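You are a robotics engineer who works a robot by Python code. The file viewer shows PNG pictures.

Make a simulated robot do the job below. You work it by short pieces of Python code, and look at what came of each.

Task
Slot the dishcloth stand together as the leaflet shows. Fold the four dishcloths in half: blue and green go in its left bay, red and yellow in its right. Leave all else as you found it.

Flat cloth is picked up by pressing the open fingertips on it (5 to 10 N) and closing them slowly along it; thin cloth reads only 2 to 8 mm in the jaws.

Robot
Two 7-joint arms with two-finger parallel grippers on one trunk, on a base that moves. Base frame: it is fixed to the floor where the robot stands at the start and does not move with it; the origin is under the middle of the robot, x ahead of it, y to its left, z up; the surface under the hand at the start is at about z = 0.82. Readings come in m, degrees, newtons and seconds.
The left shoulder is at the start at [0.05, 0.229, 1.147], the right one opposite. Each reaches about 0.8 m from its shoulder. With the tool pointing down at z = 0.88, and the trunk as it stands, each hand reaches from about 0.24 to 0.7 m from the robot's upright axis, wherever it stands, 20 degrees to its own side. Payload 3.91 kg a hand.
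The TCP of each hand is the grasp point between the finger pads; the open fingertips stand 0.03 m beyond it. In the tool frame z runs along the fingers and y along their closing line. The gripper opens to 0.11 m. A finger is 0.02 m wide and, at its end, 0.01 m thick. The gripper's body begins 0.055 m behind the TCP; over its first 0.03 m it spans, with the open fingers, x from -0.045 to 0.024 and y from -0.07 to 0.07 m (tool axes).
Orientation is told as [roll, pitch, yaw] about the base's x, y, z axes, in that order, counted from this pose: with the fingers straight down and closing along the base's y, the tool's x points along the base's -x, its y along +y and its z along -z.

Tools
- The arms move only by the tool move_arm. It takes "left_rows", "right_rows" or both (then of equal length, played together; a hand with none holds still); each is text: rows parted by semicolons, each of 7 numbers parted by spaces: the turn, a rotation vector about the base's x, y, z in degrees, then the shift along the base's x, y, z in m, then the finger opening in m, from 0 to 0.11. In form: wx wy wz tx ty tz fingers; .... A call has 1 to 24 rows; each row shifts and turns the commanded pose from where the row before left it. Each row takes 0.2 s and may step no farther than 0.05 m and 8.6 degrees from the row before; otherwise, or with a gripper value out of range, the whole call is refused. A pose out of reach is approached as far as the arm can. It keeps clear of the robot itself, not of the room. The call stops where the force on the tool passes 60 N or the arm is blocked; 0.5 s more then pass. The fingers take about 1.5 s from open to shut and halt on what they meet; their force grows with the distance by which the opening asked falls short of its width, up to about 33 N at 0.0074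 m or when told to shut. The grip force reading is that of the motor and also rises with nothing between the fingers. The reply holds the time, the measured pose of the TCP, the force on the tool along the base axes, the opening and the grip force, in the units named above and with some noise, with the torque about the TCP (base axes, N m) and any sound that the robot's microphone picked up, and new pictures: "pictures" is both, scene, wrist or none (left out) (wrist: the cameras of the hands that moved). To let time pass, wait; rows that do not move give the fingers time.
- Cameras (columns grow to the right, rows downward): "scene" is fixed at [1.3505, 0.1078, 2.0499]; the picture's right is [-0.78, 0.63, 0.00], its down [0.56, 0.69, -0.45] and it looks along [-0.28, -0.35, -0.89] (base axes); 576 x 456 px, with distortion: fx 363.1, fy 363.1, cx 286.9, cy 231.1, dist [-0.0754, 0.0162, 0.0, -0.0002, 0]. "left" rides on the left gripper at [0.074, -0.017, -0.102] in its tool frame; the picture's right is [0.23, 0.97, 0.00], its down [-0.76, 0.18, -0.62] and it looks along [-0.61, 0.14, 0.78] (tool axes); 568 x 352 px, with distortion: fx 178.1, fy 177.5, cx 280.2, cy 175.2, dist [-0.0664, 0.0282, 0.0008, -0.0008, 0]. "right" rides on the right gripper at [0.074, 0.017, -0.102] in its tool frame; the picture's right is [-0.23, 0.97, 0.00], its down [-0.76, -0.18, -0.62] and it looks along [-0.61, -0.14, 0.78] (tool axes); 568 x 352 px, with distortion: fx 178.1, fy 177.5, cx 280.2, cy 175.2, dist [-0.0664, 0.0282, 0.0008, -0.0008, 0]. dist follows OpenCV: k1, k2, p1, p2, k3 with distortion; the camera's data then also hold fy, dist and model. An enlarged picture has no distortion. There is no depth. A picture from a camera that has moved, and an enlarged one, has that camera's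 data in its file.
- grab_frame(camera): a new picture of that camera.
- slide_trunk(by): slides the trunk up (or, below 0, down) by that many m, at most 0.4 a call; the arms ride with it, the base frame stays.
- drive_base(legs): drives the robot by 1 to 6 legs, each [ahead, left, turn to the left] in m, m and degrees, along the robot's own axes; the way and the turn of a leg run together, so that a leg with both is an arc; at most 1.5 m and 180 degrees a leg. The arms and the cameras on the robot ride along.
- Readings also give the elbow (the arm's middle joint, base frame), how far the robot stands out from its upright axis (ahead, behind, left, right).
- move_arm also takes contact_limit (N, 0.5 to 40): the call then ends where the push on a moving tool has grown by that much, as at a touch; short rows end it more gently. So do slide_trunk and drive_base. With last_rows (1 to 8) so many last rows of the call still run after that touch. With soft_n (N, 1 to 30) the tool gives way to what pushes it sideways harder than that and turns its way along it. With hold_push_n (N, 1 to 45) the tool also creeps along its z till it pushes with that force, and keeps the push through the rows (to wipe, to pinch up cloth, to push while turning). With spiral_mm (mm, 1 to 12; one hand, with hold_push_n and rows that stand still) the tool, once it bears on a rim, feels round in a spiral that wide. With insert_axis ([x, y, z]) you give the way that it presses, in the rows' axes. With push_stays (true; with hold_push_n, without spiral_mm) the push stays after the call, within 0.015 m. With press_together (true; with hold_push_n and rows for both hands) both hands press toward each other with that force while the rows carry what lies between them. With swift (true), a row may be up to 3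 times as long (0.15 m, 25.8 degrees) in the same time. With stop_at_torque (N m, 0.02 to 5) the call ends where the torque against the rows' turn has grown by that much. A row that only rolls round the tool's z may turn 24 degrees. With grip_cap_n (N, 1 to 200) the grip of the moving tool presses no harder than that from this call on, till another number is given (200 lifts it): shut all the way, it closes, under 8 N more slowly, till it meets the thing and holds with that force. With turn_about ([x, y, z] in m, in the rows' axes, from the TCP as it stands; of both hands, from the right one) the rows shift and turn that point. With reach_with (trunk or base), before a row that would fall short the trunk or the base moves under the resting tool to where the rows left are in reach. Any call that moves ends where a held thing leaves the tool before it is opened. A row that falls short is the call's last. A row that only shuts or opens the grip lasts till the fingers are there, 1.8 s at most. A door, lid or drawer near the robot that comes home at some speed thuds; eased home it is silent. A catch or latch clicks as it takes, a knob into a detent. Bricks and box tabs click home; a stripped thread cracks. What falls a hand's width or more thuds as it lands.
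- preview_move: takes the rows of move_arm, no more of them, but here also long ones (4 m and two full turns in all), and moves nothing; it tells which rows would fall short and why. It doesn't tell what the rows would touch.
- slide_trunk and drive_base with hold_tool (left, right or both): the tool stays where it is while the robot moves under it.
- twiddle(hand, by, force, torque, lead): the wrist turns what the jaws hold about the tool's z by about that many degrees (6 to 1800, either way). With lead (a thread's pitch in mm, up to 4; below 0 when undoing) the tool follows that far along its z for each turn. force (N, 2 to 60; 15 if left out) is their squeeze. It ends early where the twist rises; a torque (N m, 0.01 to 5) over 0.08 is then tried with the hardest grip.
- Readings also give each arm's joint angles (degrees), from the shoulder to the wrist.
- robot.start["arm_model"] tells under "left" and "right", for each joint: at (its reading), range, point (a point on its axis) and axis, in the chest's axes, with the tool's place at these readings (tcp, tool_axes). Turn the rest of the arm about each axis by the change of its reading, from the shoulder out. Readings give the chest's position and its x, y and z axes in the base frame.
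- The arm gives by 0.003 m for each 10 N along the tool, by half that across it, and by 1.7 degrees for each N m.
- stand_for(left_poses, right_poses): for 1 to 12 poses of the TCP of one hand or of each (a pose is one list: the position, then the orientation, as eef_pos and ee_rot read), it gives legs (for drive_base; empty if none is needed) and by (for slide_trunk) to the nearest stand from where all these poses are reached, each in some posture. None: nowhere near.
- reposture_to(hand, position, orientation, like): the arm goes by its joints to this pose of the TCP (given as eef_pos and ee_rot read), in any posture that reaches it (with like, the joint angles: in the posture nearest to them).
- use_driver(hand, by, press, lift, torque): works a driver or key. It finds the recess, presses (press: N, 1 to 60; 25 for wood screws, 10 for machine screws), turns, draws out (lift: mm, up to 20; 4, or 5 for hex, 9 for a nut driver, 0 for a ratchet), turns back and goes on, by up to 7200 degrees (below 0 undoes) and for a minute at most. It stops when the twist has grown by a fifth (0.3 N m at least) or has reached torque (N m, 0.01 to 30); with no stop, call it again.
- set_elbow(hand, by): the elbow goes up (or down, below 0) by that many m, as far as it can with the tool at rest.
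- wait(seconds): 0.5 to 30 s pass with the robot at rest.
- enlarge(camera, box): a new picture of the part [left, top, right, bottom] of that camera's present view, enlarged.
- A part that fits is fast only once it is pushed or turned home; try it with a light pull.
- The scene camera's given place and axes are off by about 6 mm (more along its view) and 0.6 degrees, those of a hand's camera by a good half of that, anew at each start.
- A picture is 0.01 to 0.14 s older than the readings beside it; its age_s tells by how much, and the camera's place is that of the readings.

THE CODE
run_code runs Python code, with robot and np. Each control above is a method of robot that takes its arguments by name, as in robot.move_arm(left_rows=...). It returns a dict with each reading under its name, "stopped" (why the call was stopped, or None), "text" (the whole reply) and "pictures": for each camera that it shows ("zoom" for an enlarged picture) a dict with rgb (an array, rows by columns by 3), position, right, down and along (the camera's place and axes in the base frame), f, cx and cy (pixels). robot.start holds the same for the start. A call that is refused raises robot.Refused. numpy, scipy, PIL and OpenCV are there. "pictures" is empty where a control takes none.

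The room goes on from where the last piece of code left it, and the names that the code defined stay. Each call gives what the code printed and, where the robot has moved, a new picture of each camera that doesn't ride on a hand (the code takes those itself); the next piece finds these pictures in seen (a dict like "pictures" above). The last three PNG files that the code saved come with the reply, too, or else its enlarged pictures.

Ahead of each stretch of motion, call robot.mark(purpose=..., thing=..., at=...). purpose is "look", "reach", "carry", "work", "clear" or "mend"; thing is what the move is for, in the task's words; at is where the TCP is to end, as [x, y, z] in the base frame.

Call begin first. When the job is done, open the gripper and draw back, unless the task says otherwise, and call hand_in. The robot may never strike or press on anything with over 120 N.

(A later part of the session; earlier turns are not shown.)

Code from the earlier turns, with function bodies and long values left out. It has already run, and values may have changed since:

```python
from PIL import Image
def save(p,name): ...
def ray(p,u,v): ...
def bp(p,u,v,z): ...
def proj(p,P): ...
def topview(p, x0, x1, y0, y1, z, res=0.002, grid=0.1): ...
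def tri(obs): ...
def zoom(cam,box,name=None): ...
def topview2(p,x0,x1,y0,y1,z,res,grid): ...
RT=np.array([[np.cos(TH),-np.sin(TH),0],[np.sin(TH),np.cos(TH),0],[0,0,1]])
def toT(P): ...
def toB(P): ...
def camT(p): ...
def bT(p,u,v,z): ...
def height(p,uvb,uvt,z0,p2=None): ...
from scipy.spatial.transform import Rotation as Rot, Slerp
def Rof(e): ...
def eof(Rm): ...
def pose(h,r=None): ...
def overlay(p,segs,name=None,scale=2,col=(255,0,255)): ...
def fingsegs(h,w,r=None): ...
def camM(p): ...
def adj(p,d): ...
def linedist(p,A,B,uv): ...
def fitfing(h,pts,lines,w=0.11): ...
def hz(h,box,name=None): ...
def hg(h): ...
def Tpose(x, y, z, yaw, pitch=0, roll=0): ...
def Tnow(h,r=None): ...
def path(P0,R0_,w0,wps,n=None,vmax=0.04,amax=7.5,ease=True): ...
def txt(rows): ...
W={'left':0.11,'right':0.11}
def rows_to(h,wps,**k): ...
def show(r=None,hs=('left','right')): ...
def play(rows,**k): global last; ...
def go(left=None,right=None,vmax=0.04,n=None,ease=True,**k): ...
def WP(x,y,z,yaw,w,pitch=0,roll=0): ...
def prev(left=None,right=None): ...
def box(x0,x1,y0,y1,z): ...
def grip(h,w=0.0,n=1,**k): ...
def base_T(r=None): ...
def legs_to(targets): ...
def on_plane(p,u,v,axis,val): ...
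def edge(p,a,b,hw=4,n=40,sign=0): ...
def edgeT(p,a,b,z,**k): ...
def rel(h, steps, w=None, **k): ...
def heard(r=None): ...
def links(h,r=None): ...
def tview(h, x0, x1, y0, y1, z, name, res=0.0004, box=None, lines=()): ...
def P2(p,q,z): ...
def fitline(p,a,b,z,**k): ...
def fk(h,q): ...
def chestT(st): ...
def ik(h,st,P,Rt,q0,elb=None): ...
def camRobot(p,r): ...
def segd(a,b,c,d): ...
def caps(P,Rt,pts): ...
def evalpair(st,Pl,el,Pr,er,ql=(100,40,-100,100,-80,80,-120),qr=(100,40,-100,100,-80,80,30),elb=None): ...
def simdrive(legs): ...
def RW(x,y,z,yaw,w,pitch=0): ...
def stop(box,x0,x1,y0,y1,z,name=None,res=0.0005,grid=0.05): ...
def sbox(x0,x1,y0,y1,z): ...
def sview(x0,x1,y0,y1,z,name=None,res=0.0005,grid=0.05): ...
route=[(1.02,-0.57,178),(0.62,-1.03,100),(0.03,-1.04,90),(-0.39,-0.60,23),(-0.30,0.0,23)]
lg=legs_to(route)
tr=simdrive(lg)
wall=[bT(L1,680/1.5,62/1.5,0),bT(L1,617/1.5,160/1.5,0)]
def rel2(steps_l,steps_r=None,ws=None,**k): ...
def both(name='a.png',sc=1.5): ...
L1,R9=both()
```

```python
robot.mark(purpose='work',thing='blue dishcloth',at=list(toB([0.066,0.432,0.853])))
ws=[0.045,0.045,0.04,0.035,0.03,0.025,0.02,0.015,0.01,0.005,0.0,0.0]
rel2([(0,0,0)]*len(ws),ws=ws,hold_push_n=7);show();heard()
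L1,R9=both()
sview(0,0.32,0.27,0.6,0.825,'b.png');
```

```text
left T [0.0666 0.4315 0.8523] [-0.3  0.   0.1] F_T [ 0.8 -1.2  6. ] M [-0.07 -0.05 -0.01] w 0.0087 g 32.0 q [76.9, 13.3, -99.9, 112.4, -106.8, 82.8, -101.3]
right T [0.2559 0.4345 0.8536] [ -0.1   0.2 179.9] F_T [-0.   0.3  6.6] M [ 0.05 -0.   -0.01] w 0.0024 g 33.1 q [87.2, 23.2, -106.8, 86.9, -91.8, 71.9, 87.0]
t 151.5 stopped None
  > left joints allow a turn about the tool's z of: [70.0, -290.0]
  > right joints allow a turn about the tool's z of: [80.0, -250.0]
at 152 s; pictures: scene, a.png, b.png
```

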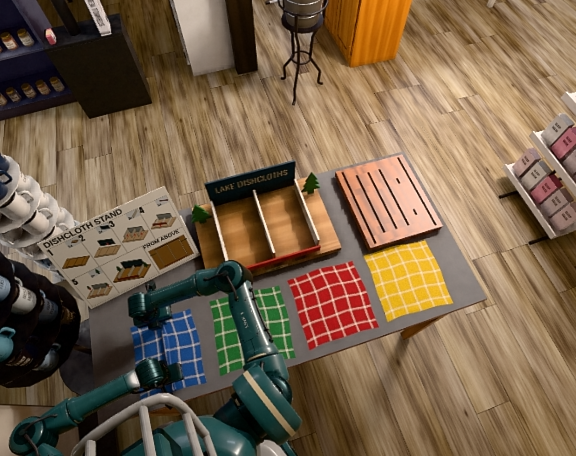

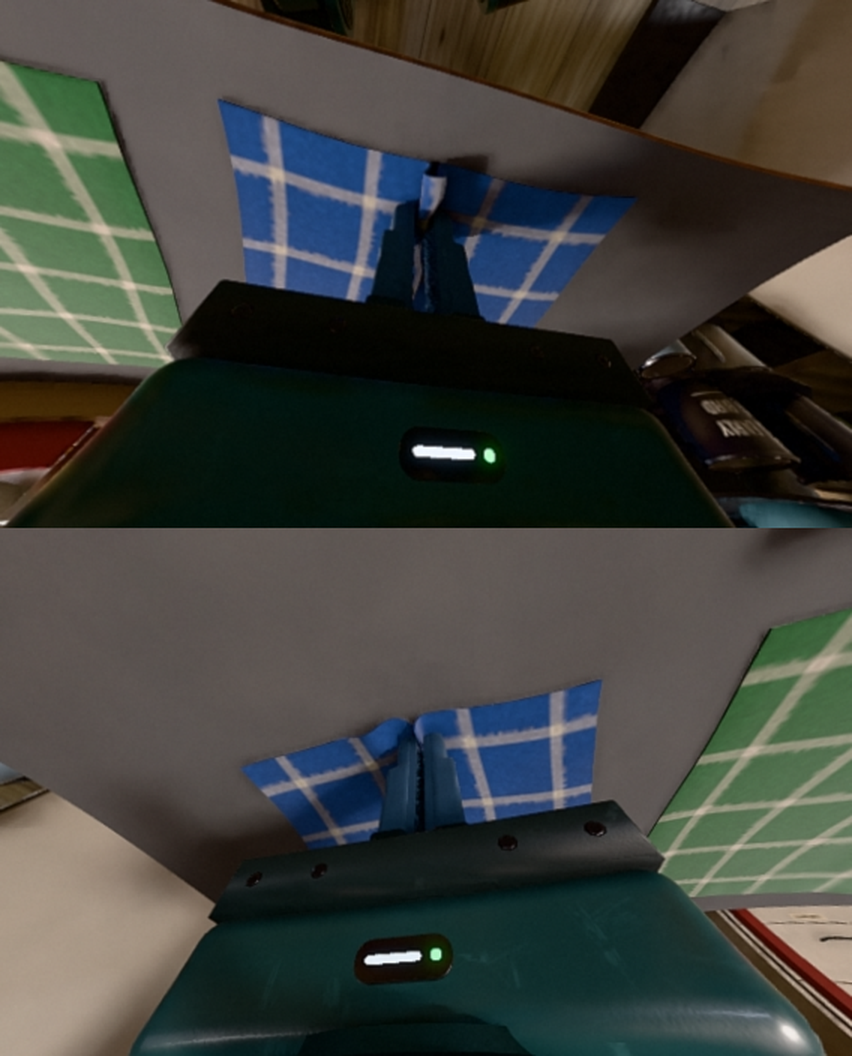

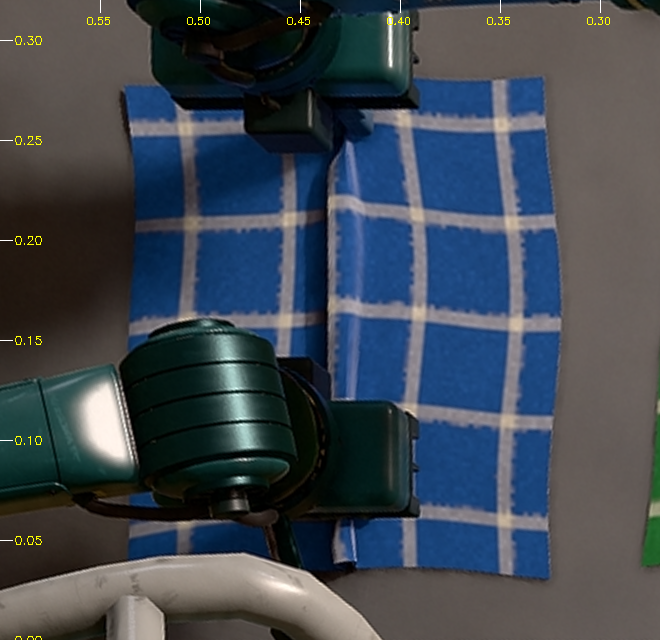

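```python
overlay(hz('right',[235,105,325,185]),[],'a.png');overlay(hz('left',[240,90,330,180]),[],'b.png');
```

```text
at 152 s; pictures: a.png, b.png
```

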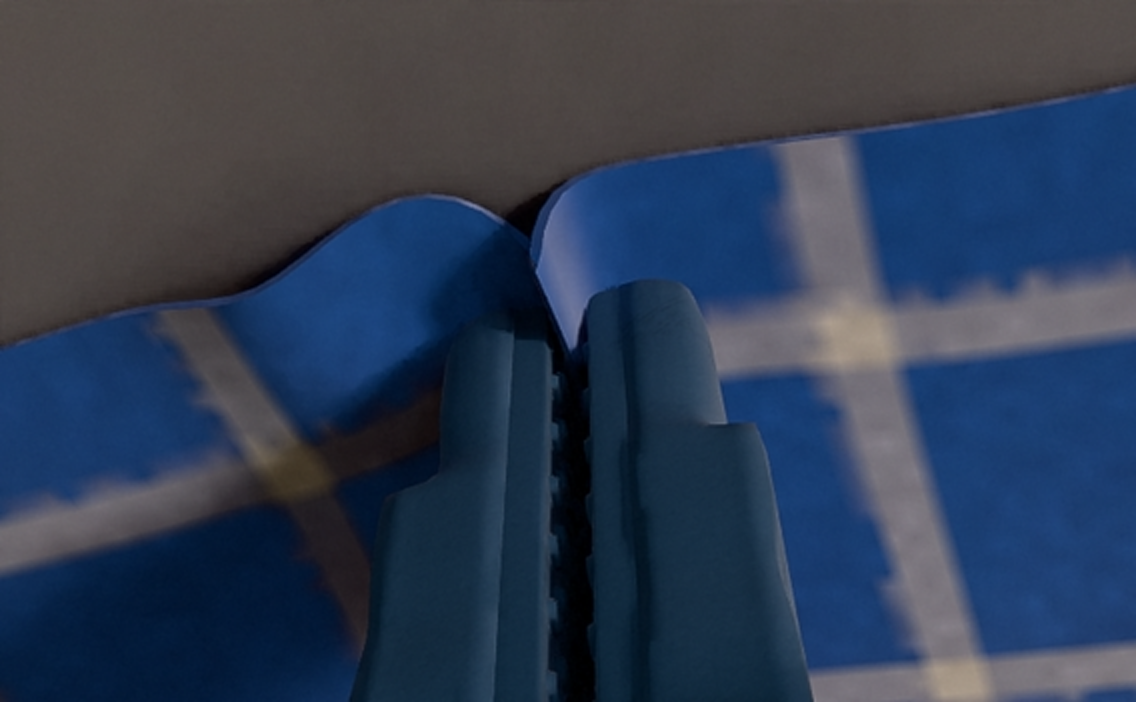

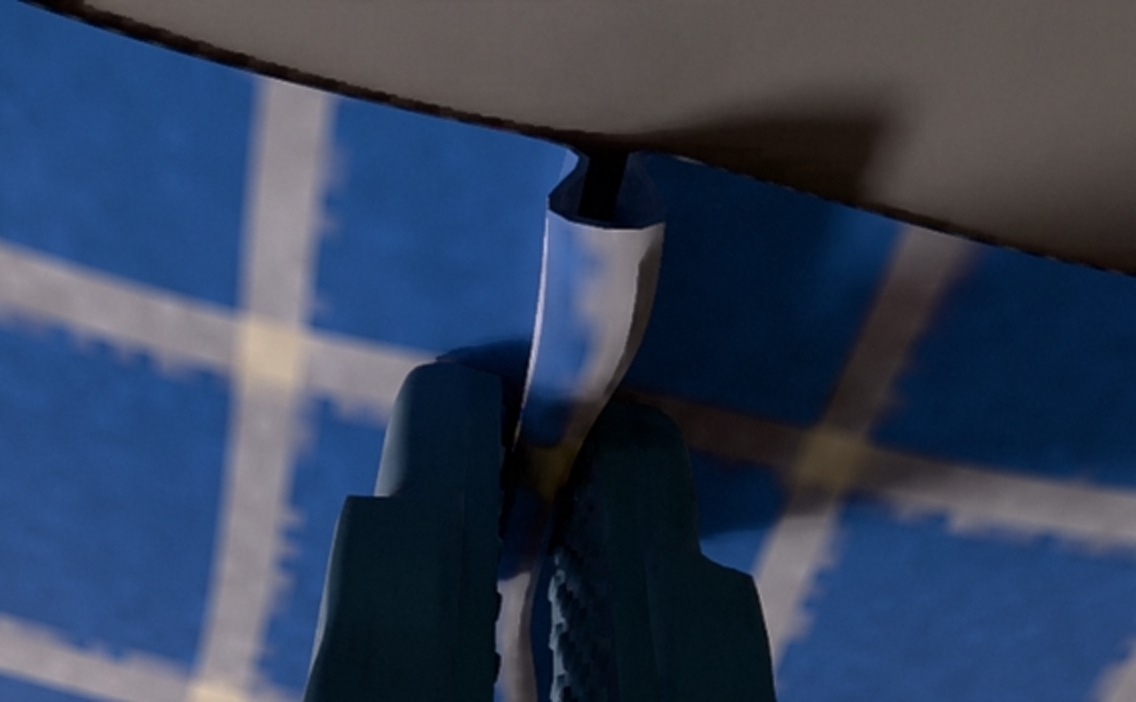

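```python
robot.mark(purpose='work',thing='blue dishcloth',at=list(toB([0.066,0.432,1.03])))
rel2([(0,0,0.008),(0,0,0.015),(0,0,0.02),(0,0,0.02),(0,0,0.012)]);show();heard()
L1,R9=both()
zoom('scene',[100,270,250,420],'b.png');
```

```text
left T [0.0664 0.4323 0.9246] [-0.   0.2  0.2] F_T [ 0.3  0.  -0.1] M [-0.01 -0.02  0.01] w 0.0084 g 31.5 q [83.7, 13.6, -92.5, 116.0, -97.1, 89.1, -99.8]
right T [0.2557 0.4335 0.9249] [   0.2    0.  -180. ] F_T [-0.2  0.  -0.3] M [ 0.01  0.02 -0.02] w 0.0024 g 32.4 q [93.9, 25.2, -102.7, 90.5, -86.5, 79.1, 87.2]
t 153.1 stopped None
  > left joints allow a turn about the tool's z of: [70.0, -280.0]
  > right joints allow a turn about the tool's z of: [80.0, -250.0]
at 153 s; pictures: scene, a.png, b.png
```

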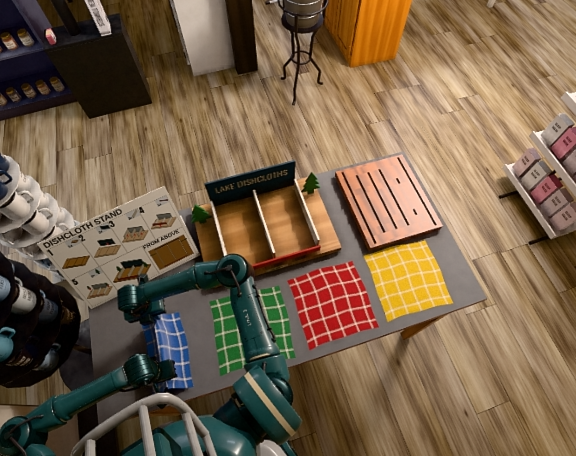

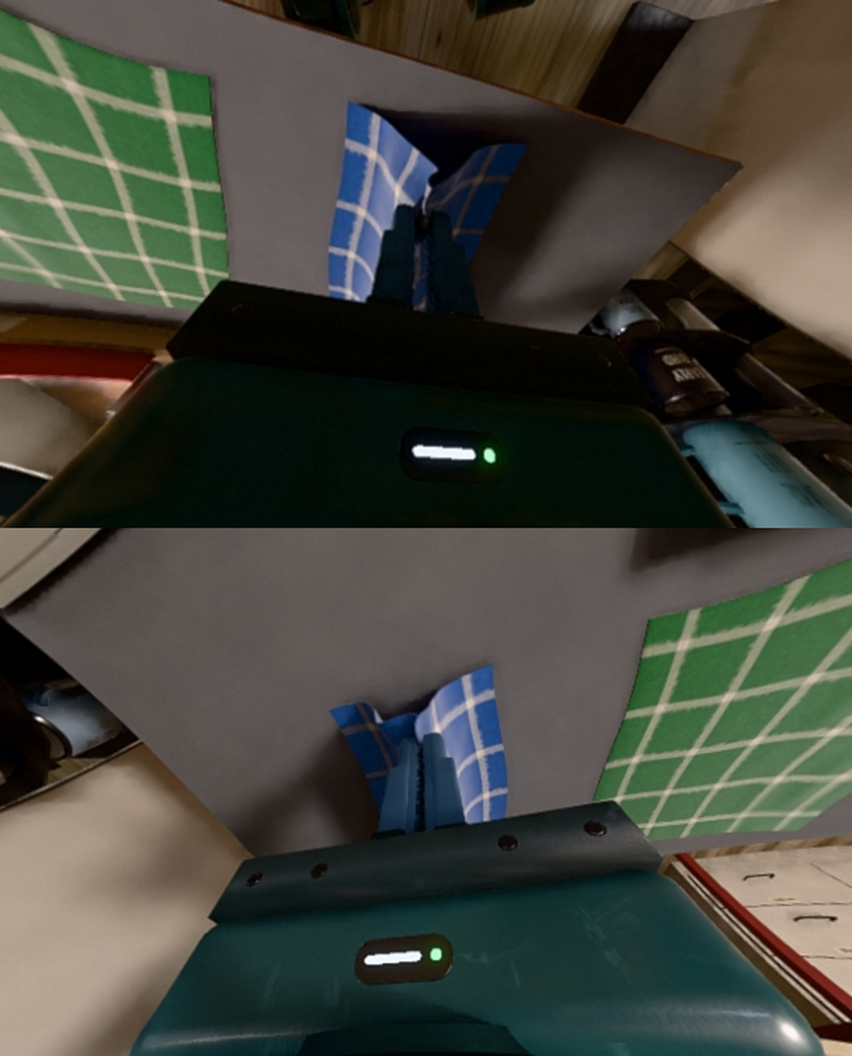

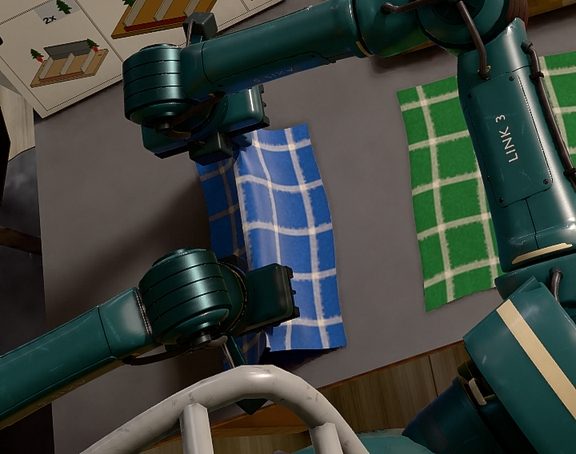

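```python
go(left=[WP(0.066,0.432,1.045,0,0)],right=[WP(0.257,0.432,1.045,180,0)],vmax=0.03);show();heard()
Hl=hz('left',[200,40,380,220]);Hr=hz('right',[190,40,370,220])
overlay(Hl,[],'a.png');overlay(Hr,[],'b.png')
zoom('scene',[90,270,220,420],'c.png');
```

```text
left T [0.0658 0.4324 1.0447] [ 0.   0.  -0.2] F_T [ 0.9 -0.1  0. ] M [ 0.01 -0.04  0.01] w 0.0084 g 31.5 q [95.6, 12.8, -78.4, 114.4, -79.6, 99.3, -99.7]
right T [0.257  0.4319 1.045 ] [  -0.5   -0.2 -179.9] F_T [-0.8 -0.2 -0.1] M [ 0.04  0.05 -0.02] w 0.0024 g 33.0 q [105.1, 26.0, -95.2, 88.9, -76.3, 91.2, 85.0]
t 154.7 stopped None
  > left joints allow a turn about the tool's z of: [70.0, -320.0]
  > right joints allow a turn about the tool's z of: [90.0, -250.0]
at 156 s; pictures: scene, a.png, b.png, c.png
```

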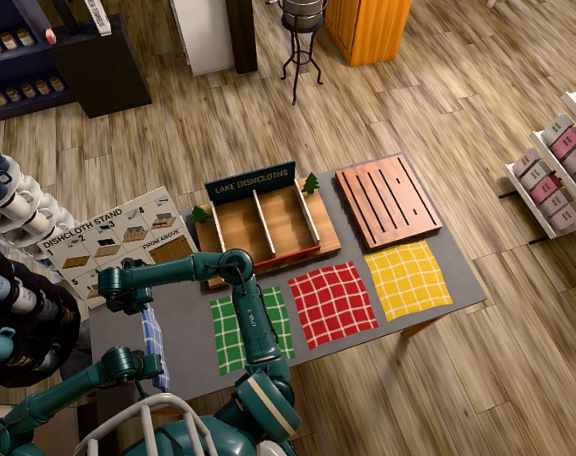

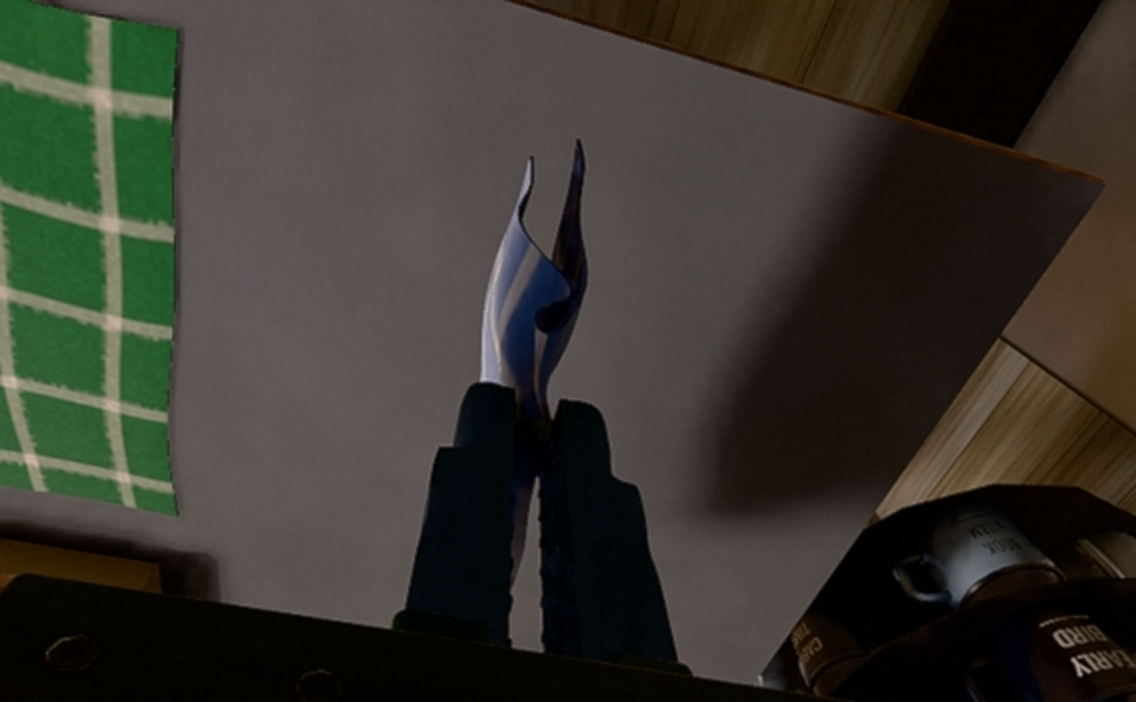

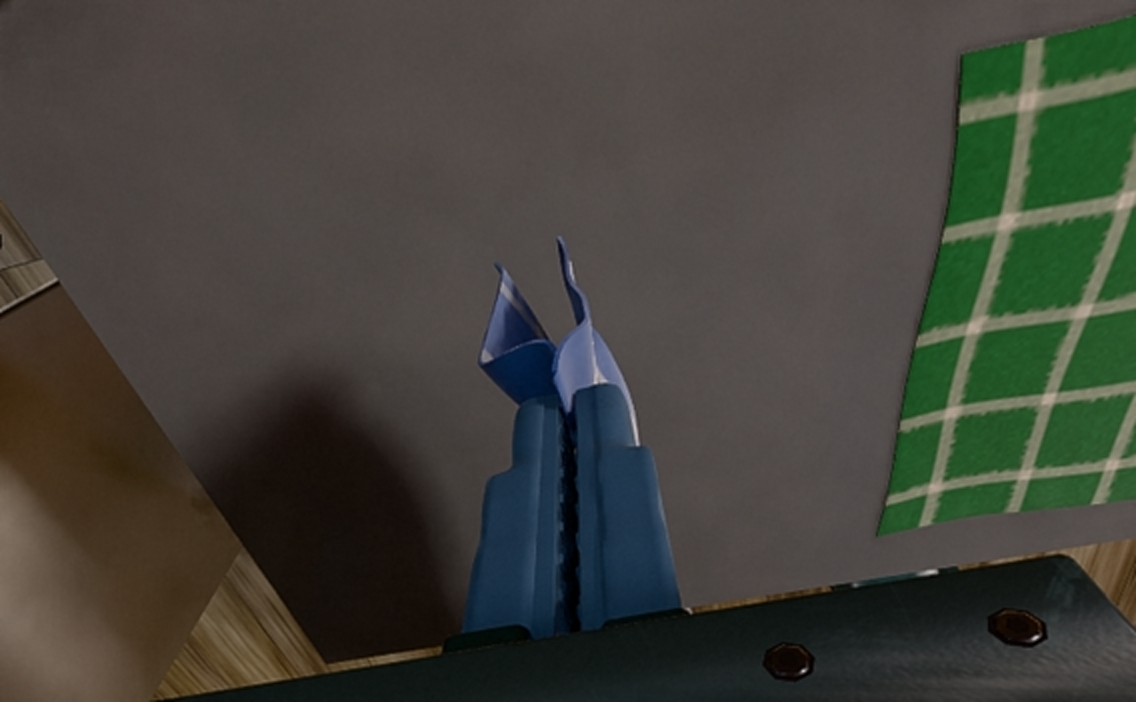

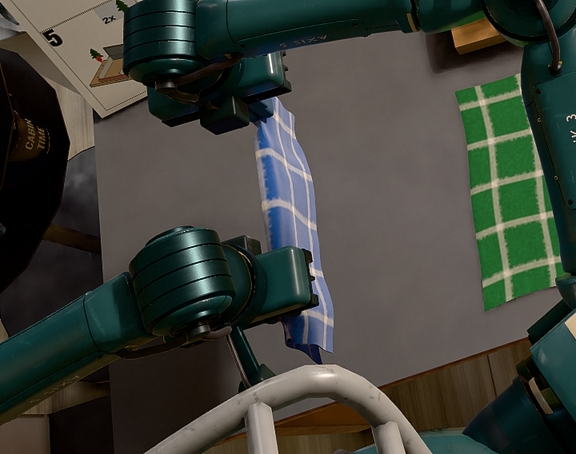

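```python
Zc=zoom('scene',[90,270,220,420])
print([ (toT(t[0]),t[1]) for t in(tri([(Hl,531/2,157/2),(Zc,334,351)]),tri([(Hl,578/2,139/2),(Zc,323,364)]))])
print('far',on_plane(Hr,560/2,237/2,1,0.422),on_plane(Hr,498/2,264/2,1,0.445))
print('table edge',bT(Hl,505/2,0,0.823),bT(Hl,1100/2,183/2,0.823))
def pairq(st,Pl,el,Pr,er):
    Rl,Rr=Rof(el),Rof(er);a=ik('left',st,Pl,Rl,(95,0,-100,70,-95,70,-120),0.0);b=ik('right',st,Pr,Rr,(95,15,-100,50,-95,70,55),0.0)
    d=min(segd(x[0],x[1],y[0],y[1])-x[2]-y[2] for x in caps(Pl,Rl,a[2]) for y in caps(Pr,Rr,b[2]))
    return max(a[1],b[1]),d,a[0][1],a[0][3],b[0][3]
res=[]
for ps,x in[(15,-0.10),(20,-0.11),(25,-0.122),(30,-0.135)]:
  for y in(-0.04,0.0,0.04,0.08):
    for t in(8,14):
        a=pairq((x,y,ps),[0.39,0.135,1.0],[0,-t,0],[0.577,0.135,1.0],[0,t,180]);b=pairq((x,y,ps),[0.39,0.04,0.89],[0,-t,0],[0.577,0.04,0.89],[0,t,180])
        print(ps,x,y,t,'err %.0f gap %.3f q2 %.0f q4 %.0f %.0f'%(max(a[0],b[0]),min(a[1],b[1]),min(a[2],b[2]),min(a[3],b[3]),min(a[4],b[4])))
```

```text
[(array([0.0388, 0.4279, 0.8748]), [0.0013, 0.0013]), (array([0.0312, 0.4438, 0.8641]), [0.0015, 0.0015])]
far [0.3068 0.422  1.049 ] [0.2839 0.445  0.9715]
table edge [-0.0028  0.4083  0.823 ] [-0.0002  0.6753  0.823 ]
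15 -0.1 -0.04 8 err 37 gap -0.010 q2 4 q4 76 8
15 -0.1 -0.04 14 err 26 gap 0.012 q2 6 q4 82 8
15 -0.1 0.0 8 err 22 gap 0.001 q2 -3 q4 72 8
15 -0.1 0.0 14 err 11 gap 0.004 q2 -1 q4 78 8
15 -0.1 0.04 8 err 8 gap -0.008 q2 -10 q4 66 8
15 -0.1 0.04 14 err 0 gap 0.015 q2 -8 q4 72 22
15 -0.1 0.08 8 err 0 gap 0.006 q2 -17 q4 58 24
15 -0.1 0.08 14 err 0 gap 0.029 q2 -15 q4 65 40
20 -0.11 -0.04 8 err 29 gap 0.007 q2 -5 q4 67 8
20 -0.11 -0.04 14 err 18 gap 0.010 q2 -2 q4 73 8
20 -0.11 0.0 8 err 14 gap -0.000 q2 -11 q4 61 8
20 -0.11 0.0 14 err 3 gap 0.002 q2 -9 q4 68 8
20 -0.11 0.04 8 err 0 gap -0.008 q2 -18 q4 55 8
20 -0.11 0.04 14 err 0 gap 0.029 q2 -16 q4 62 35
20 -0.11 0.08 8 err 11 gap 0.020 q2 -21 q4 53 35
20 -0.11 0.08 14 err 3 gap 0.035 q2 -21 q4 56 47
25 -0.122 -0.04 8 err 21 gap 0.006 q2 -14 q4 54 7
25 -0.122 -0.04 14 err 11 gap 0.009 q2 -11 q4 62 8
25 -0.122 0.0 8 err 7 gap -0.002 q2 -21 q4 48 8
25 -0.122 0.0 14 err 0 gap 0.023 q2 -18 q4 57 24
25 -0.122 0.04 8 err 17 gap 0.016 q2 -21 q4 52 28
25 -0.122 0.04 14 err 8 gap 0.035 q2 -21 q4 55 42
25 -0.122 0.08 8 err 37 gap 0.026 q2 -21 q4 52 42
25 -0.122 0.08 14 err 28 gap 0.039 q2 -21 q4 59 52
30 -0.135 -0.04 8 err 15 gap 0.004 q2 -21 q4 45 8
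30 -0.135 -0.04 14 err 4 gap 0.006 q2 -21 q4 48 8
30 -0.135 0.0 8 err 26 gap -0.004 q2 -21 q4 45 8
30 -0.135 0.0 14 err 16 gap 0.031 q2 -21 q4 53 34
30 -0.135 0.04 8 err 43 gap 0.028 q2 -21 q4 44 35
30 -0.135 0.04 14 err 34 gap 0.039 q2 -21 q4 52 47
30 -0.135 0.08 8 err 63 gap 0.037 q2 -21 q4 50 46
30 -0.135 0.08 14 err 55 gap 0.040 q2 -21 q4 52 56
at 157 s; pictures: 224_zoom.png
```

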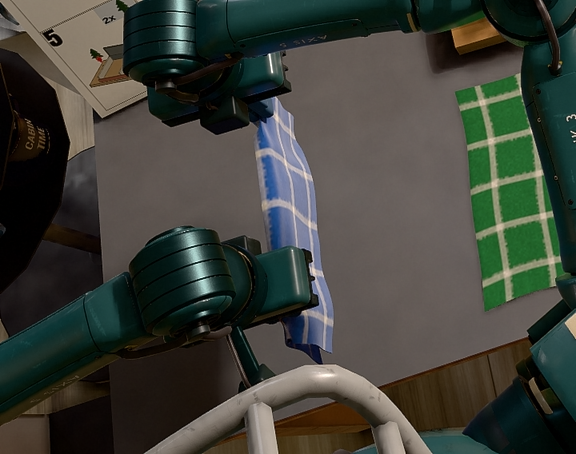

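```python
robot.mark(purpose='carry',thing='blue dishcloth',at=list(toB([0.392,0.04,0.89])))
last=robot.drive_base(legs=legs_to([(-0.19,0.07,16),(-0.105,0.068,16)]));print(base_T());show();heard()
L1,R9=both()
zoom('scene',[170,200,330,420],'b.png');
```

```text
(np.float64(-0.15571489498264043), np.float64(0.072606346007393), np.float64(16.039999999999992))
left T [0.1409 0.1429 1.0445] [ 0.  -0.1 -6.9] F_T [ 1.1 -0.2 -0.1] M [ 0.   -0.01  0.01] w 0.0084 g 31.4 q [95.6, 12.8, -78.4, 114.5, -79.7, 99.3, -99.7]
right T [0.3313 0.1201 1.0451] [ -0.5  -0.2 173.5] F_T [-1.   0.1  0.1] M [0.01 0.02 0.01] w 0.0024 g 32.4 q [105.1, 25.9, -95.2, 88.8, -76.3, 91.3, 84.9]
t 162.2 stopped stopped in leg 2: the robot was blocked (the scanner: something stands in the base's way); the commanded pose is now the measured one
  > stopped in leg 2: the robot was blocked (the scanner: something stands in the base's way); the commanded pose is now the measured one
at 162 s; pictures: scene, a.png, b.png
```

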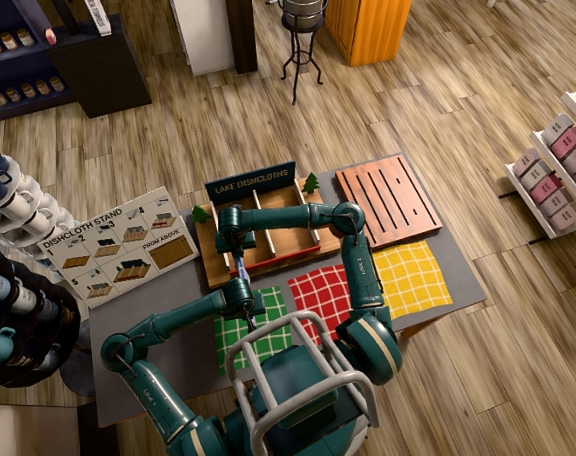

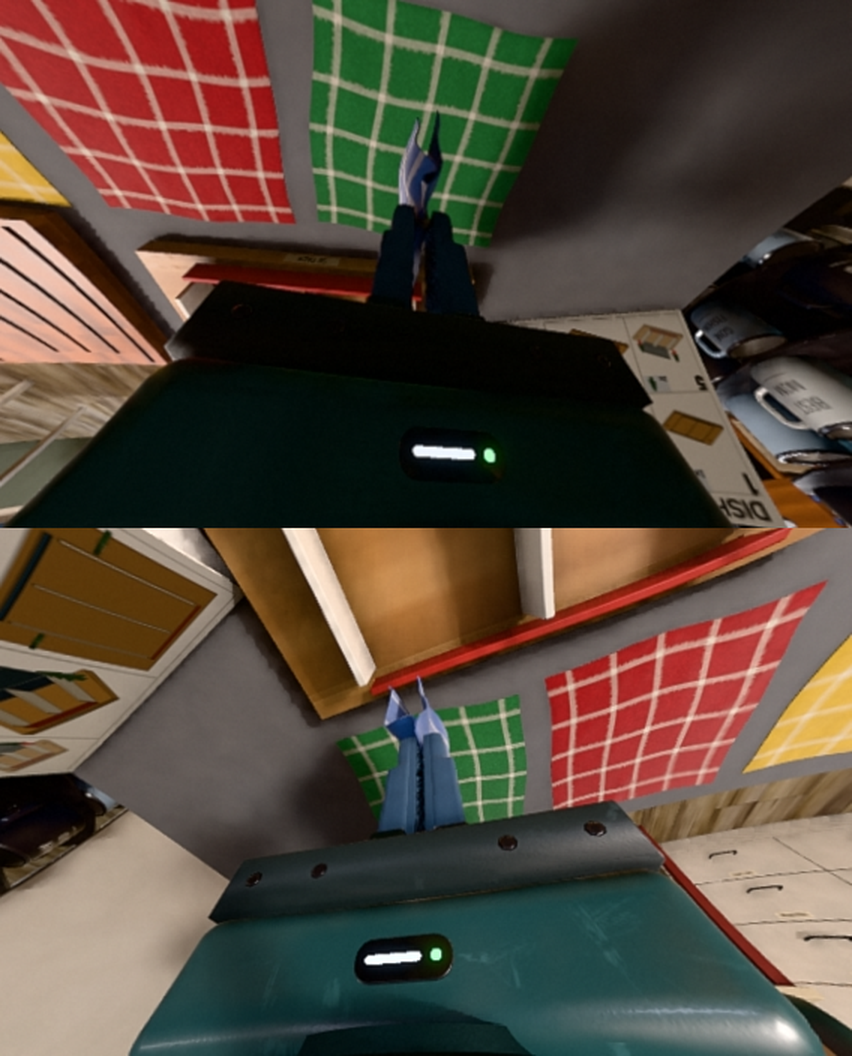

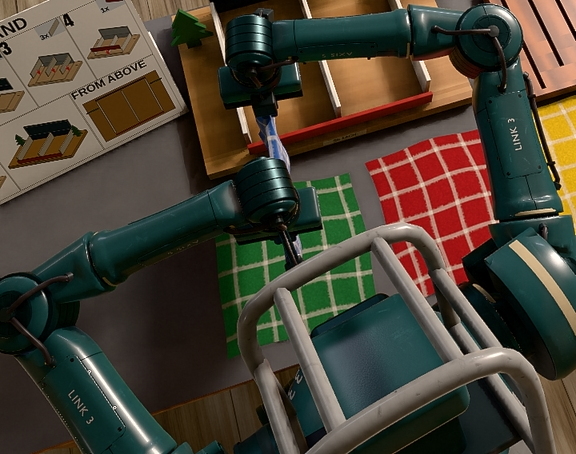

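```python
st=base_T()
for tl,tr in[(10,20),(15,20),(20,20),(15,25),(20,25),(25,25),(22,30),(28,30)]:
    out=[]
    for y,z in[(0.135,0.99),(0.09,0.93),(0.04,0.885)]:
        dl=0.022*np.sin(np.radians(tl));dr=0.022*np.sin(np.radians(tr))
        a=pairq(st,[0.394-dl,y,z],[0,-tl,0],[0.583-dr,y,z],[0,tr,180]);out.append('err %.0f gap %.3f q2 %.0f q4 %.0f %.0f'%a)
    print(tl,tr,out)
def pinchWP(h,x,y,z,t,w,roll=0,yaw=0):
    # x,y,z: the pinch point, 0.022 beyond the TCP; t: tilt forward (deg); roll about x_T
    Rm=Rot.from_euler('z',yaw,degrees=True).as_matrix()@Rot.from_euler('x',roll,degrees=True).as_matrix()@(Rof([0,-t,0]) if h=='left' else Rof([0,t,180]))
    return toB(np.array([x,y,z])-0.022*Rm[:,2]),RT@Rm,w
for tl,tr in[(15,22),(20,25)]:
    prev(left=[pinchWP('left',0.394,0.135,1.02,tl,0),pinchWP('left',0.394,0.135,0.96,tl,0),pinchWP('left',0.394,0.04,0.862,tl,0)],
     right=[pinchWP('right',0.583,0.135,1.02,tr,0),pinchWP('right',0.583,0.135,0.96,tr,0),pinchWP('right',0.583,0.04,0.862,tr,0)])
```

```text
10 20 ['err 4 gap -0.032 q2 -6 q4 57 8', 'err 0 gap -0.016 q2 -14 q4 49 30', 'err 10 gap 0.001 q2 -21 q4 43 40']
15 20 ['err 4 gap -0.024 q2 -3 q4 64 8', 'err 0 gap -0.005 q2 -11 q4 57 30', 'err 1 gap 0.000 q2 -21 q4 45 40']
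20 20 ['err 4 gap -0.017 q2 -1 q4 70 8', 'err 0 gap 0.005 q2 -9 q4 64 30', 'err 0 gap 0.010 q2 -19 q4 52 40']
15 25 ['err 0 gap -0.006 q2 -3 q4 64 28', 'err 0 gap -0.001 q2 -11 q4 57 42', 'err 1 gap 0.000 q2 -21 q4 45 49']
20 25 ['err 0 gap 0.004 q2 -1 q4 70 28', 'err 0 gap 0.011 q2 -9 q4 64 42', 'err 0 gap 0.011 q2 -19 q4 52 49']
25 25 ['err 0 gap 0.014 q2 1 q4 76 28', 'err 0 gap 0.023 q2 -7 q4 69 42', 'err 0 gap 0.024 q2 -17 q4 58 49']
22 30 ['err 0 gap 0.008 q2 0 q4 73 40', 'err 0 gap 0.014 q2 -8 q4 66 50', 'err 0 gap 0.013 q2 -19 q4 54 56']
28 30 ['err 0 gap 0.017 q2 3 q4 79 40', 'err 0 gap 0.025 q2 -6 q4 72 50', 'err 0 gap 0.029 q2 -16 q4 61 56']
right hand would fall short: row 7, 8 (row 7: joint 4 at its end (1 is at the shoulder); short by 0.011 m and 1.0 degrees; another posture of the arm reaches the last pose; with reach_with the robot looks for a place from which the rows are in reach)
every row is in reach
at 162 s; pictures: scene
```

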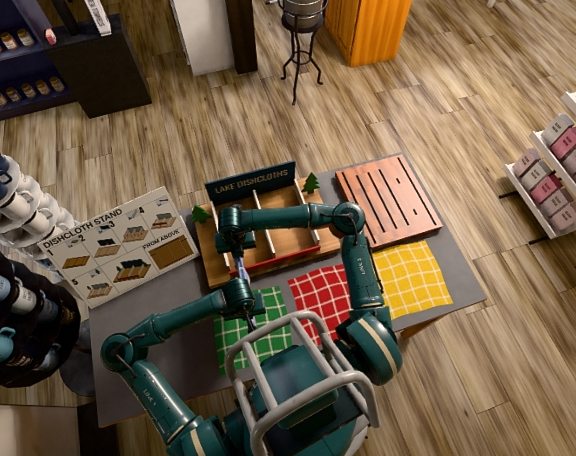

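```python
TL,TR=22,27
def pair(xn,y,z,w=0,tl=None,tr=None,d=0.189,dy=0,roll=0,yaw=0):
    return pinchWP('left',xn,y,z,TL if tl is None else tl,w,roll,yaw),pinchWP('right',xn+d,y+dy,z,TR if tr is None else tr,w,roll,yaw)
def gop(ps,**k): return go(left=[p[0] for p in ps],right=[p[1] for p in ps],**k)
def prevp(ps): prev(left=[p[0] for p in ps],right=[p[1] for p in ps])
ps=[pair(0.28,0.135,1.025,tl=10,tr=12,dy=-0.008,yaw=-2),pair(0.393,0.134,1.012)]
prevp(ps+[pair(0.393,0.138,0.968),pair(0.393,0.036,0.864)])
gop(ps,vmax=0.03);show();heard()
Hl=hz('left',[150,0,430,220]);Hr=hz('right',[140,0,420,220])
overlay(Hl,[],'a.png');overlay(Hr,[],'b.png')
zoom('scene',[180,150,310,300],'c.png');
```

```text
every row is in reach
left T [0.386  0.1344 1.0324] [ -0.1 -22.    0. ] F_T [ 2.1 -0.5 -0.5] M [ 0.02 -0.03  0.01] w 0.0084 g 31.4 q [95.5, -0.4, -86.2, 70.7, -104.1, 82.8, -124.2]
right T [0.571  0.1341 1.0319] [  -0.1   27.1 -180. ] F_T [-2.  -0.7 -0.3] M [0.12 0.07 0.03] w 0.0024 g 33.0 q [98.0, 4.6, -100.5, 31.7, -96.3, 71.8, 45.3]
t 164.6 stopped None
  > left joints allow a turn about the tool's z of: [50.0, -100.0]
  > right joints allow a turn about the tool's z of: [120.0, -210.0]
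at 165 s; pictures: scene, a.png, b.png, c.png
```

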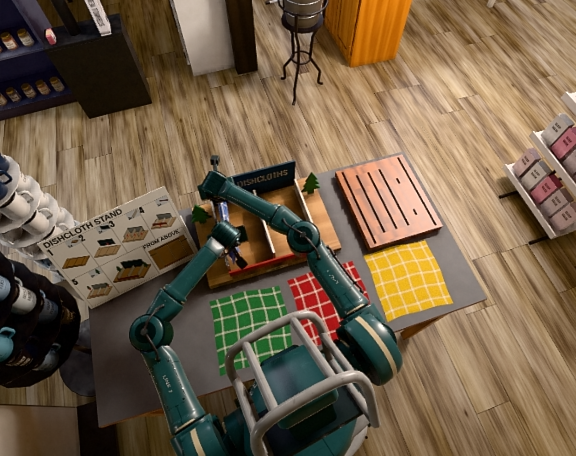

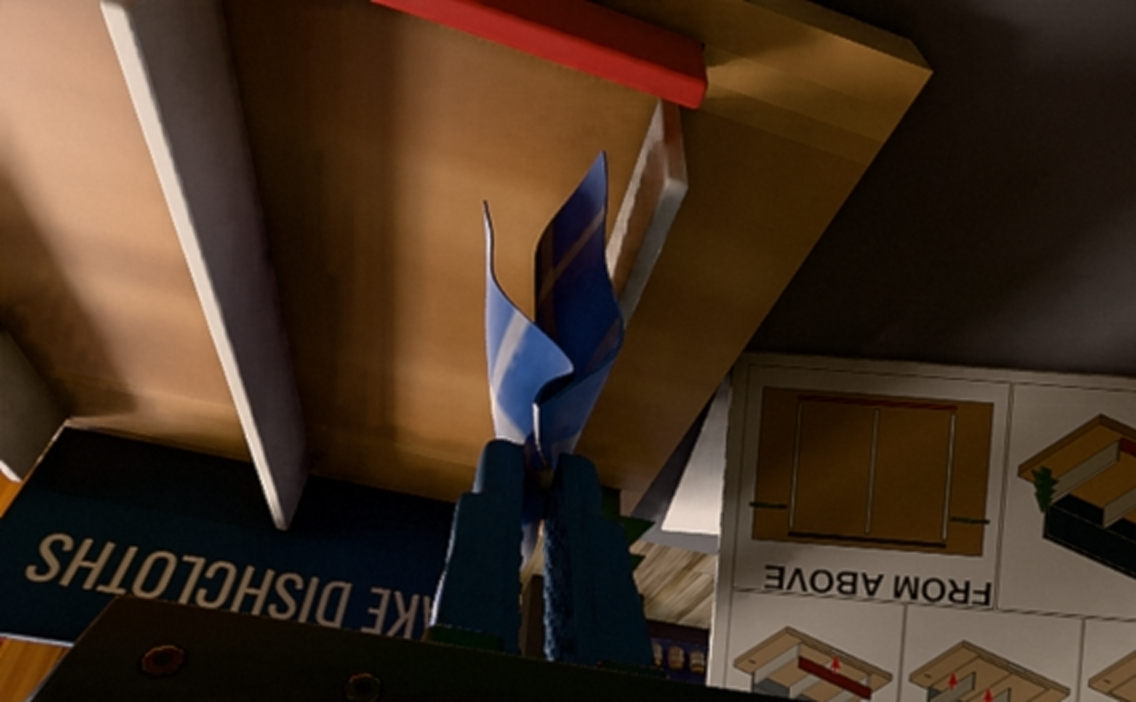

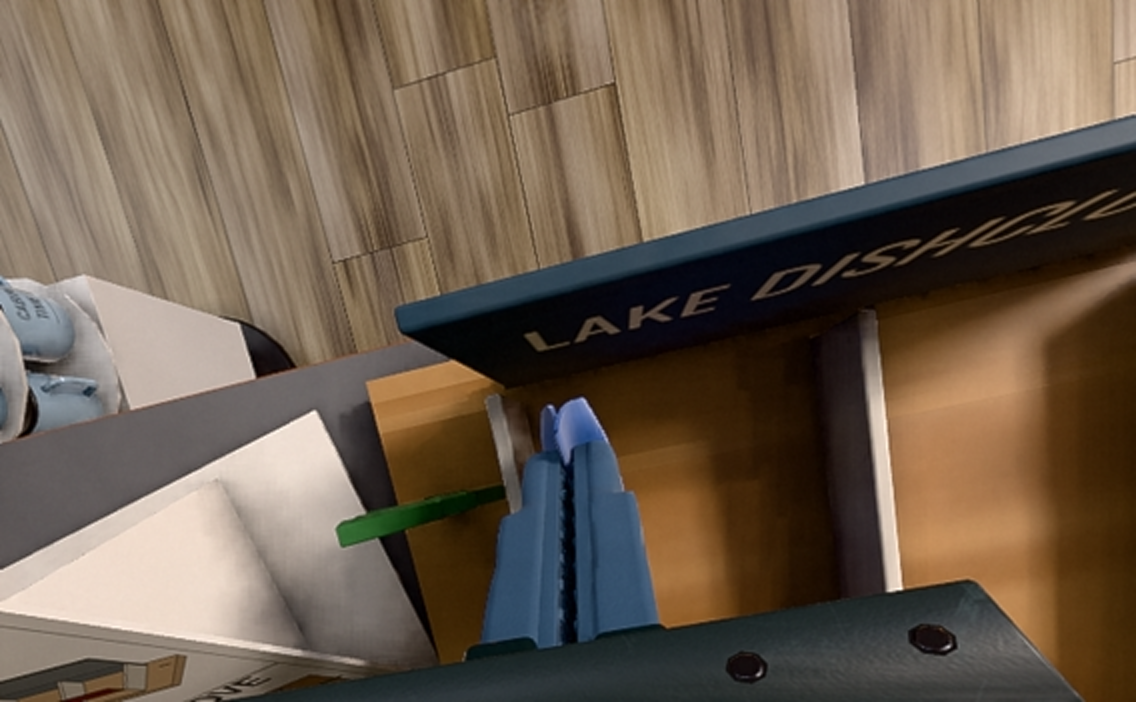

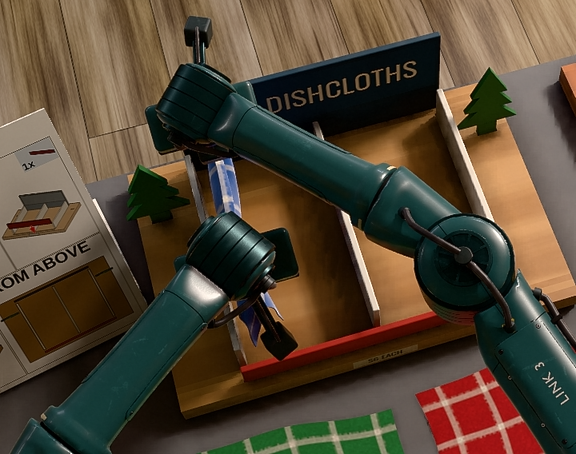

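```python
for z in(0.89,0.90): print(z,bT(Hl,603/2,151/2,z),bT(Hl,485/2,201/2,z))
print('rail inner top',bT(Hl,697/2,108/2,0.88),'L div top',bT(Hl,672/2,185/2,0.905),'M div',bT(Hl,130/2,0,0.905))
print('sign top front',bT(Hr,404/2,338/2,1.0),bT(Hr,1130/2,146/2,1.0),'cam',toT(Hr['position']))
print('M div',bT(Hr,862/2,312/2,0.905),'L div',bT(Hr,499/2,396/2,0.905))
Zc=zoom('scene',[180,150,310,300])
print('cam box',[bT(Zc,198,16,z) for z in(1.16,1.17,1.18)])
```

```text
0.89 [0.3662 0.1414 0.89  ] [0.3919 0.1052 0.89  ]
0.9 [0.362  0.1403 0.9   ] [0.3865 0.1058 0.9   ]
rail inner top [0.3513 0.1681 0.88  ] L div top [0.3635 0.164  0.905 ] M div [0.3578 0.0057 0.905 ]
sign top front [0.6317 0.1728 1.    ] [ 0.6331 -0.011   1.    ] cam [0.5902 0.1169 1.1585]
M div [0.6224 0.0118 0.905 ] L div [0.6226 0.1692 0.905 ]
cam box [array([0.6229, 0.1039, 1.16  ]), array([0.6145, 0.1039, 1.17  ]), array([0.6061, 0.104 , 1.18  ])]
at 165 s; pictures: 239_zoom.png
```

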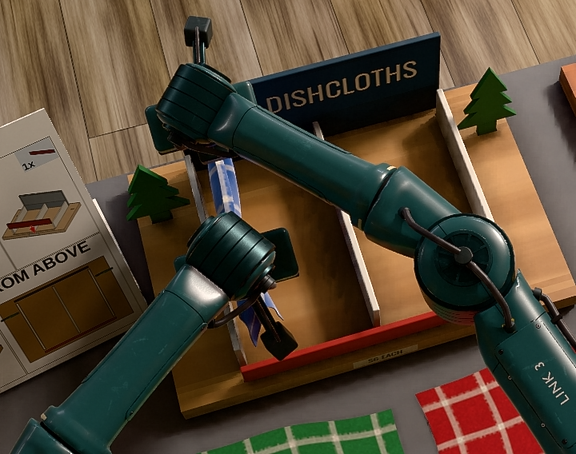

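```python
TR=29
def lay(y,z,w=0,**k): return pair(0.394,y,z,w,d=0.186,dy=0.004,**k)
ps=[lay(0.143,0.985),lay(0.151,0.968),lay(0.147,0.961),lay(0.125,0.951),lay(0.11,0.94)]
prevp(ps)
robot.mark(purpose='work',thing='blue dishcloth',at=list(toB([0.386,0.04,0.885])))
gop(ps,vmax=0.009);show();heard()
Hl=hz('left',[150,0,430,220]);Hr=hz('right',[140,0,420,220])
overlay(Hl,[],'a.png');overlay(Hr,[],'b.png')
zoom('scene',[190,170,290,290],'c.png');
```

```text
every row is in reach
left T [0.3851 0.1103 0.9602] [ -0.2 -21.9   0. ] F_T [ 2.4 -0.3 -0.6] M [ 0.01 -0.03  0.01] w 0.0084 g 31.1 q [89.2, -3.8, -91.2, 69.1, -109.0, 76.8, -120.6]
right T [0.5693 0.114  0.9595] [  0.1  28.8 179.8] F_T [-2.2 -1.  -0.3] M [0.13 0.07 0.04] w 0.0024 g 33.3 q [92.9, 11.3, -104.1, 43.3, -101.2, 64.3, 53.8]
t 168.2 stopped None
  > left joints allow a turn about the tool's z of: [50.0, -120.0]
  > right joints allow a turn about the tool's z of: [120.0, -220.0]
at 168 s; pictures: scene, a.png, b.png, c.png
```

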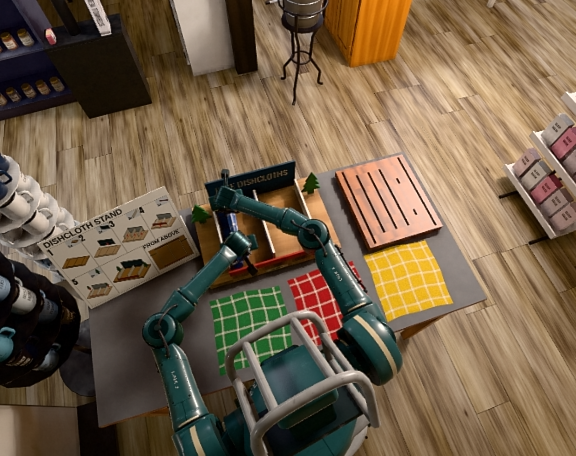

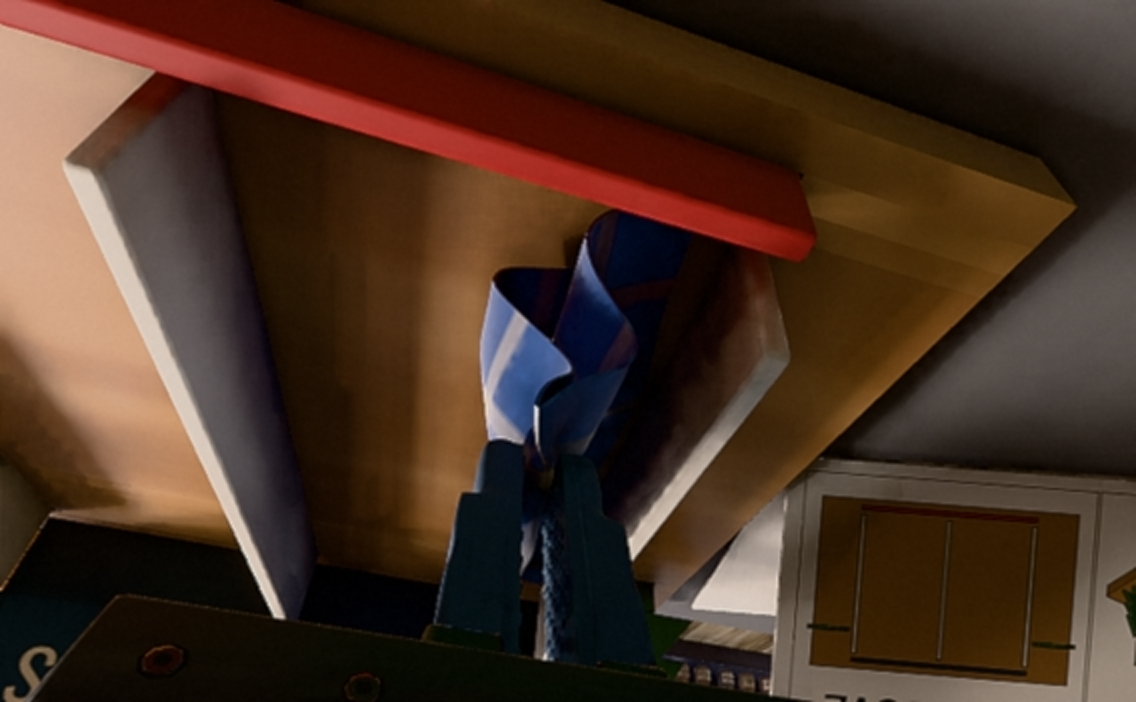

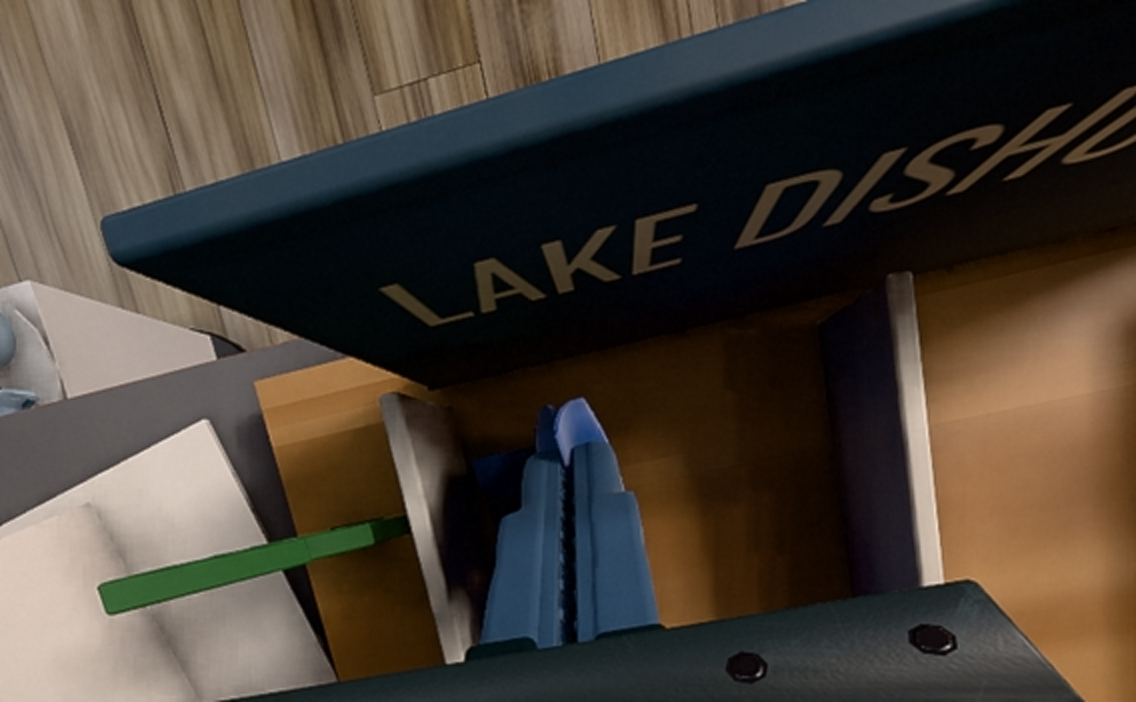

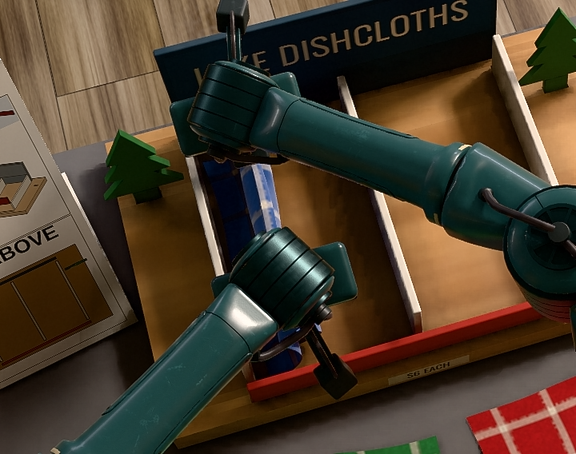

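```python
ps=[lay(0.085,0.919),lay(0.06,0.894),lay(0.043,0.875),lay(0.036,0.866)]
prevp(ps)
gop(ps,vmax=0.009,contact_limit=6);show();heard()
Hl=hz('left',[150,0,430,220]);Hr=hz('right',[140,0,420,220])
overlay(Hl,[],'a.png');overlay(Hr,[],'b.png')
zoom('scene',[195,175,295,290],'c.png');
```

```text
every row is in reach
left T [0.3853 0.0358 0.887 ] [  0.4 -22.2  -0.2] F_T [2.  0.4 2. ] M [ 0.06 -0.02  0.02] w 0.0084 g 31.4 q [81.9, -18.6, -96.8, 53.0, -113.3, 70.6, -119.1]
right T [0.5693 0.0404 0.8859] [  -0.2   28.8 -179.9] F_T [-1.7  0.2  1.8] M [0.11 0.07 0.  ] w 0.0024 g 33.4 q [87.5, 23.2, -106.7, 53.9, -105.8, 55.8, 56.3]
t 173.0 stopped None
  > left joints allow a turn about the tool's z of: [50.0, -260.0]
  > right joints allow a turn about the tool's z of: [120.0, -230.0]
at 173 s; pictures: scene, a.png, b.png, c.png
```

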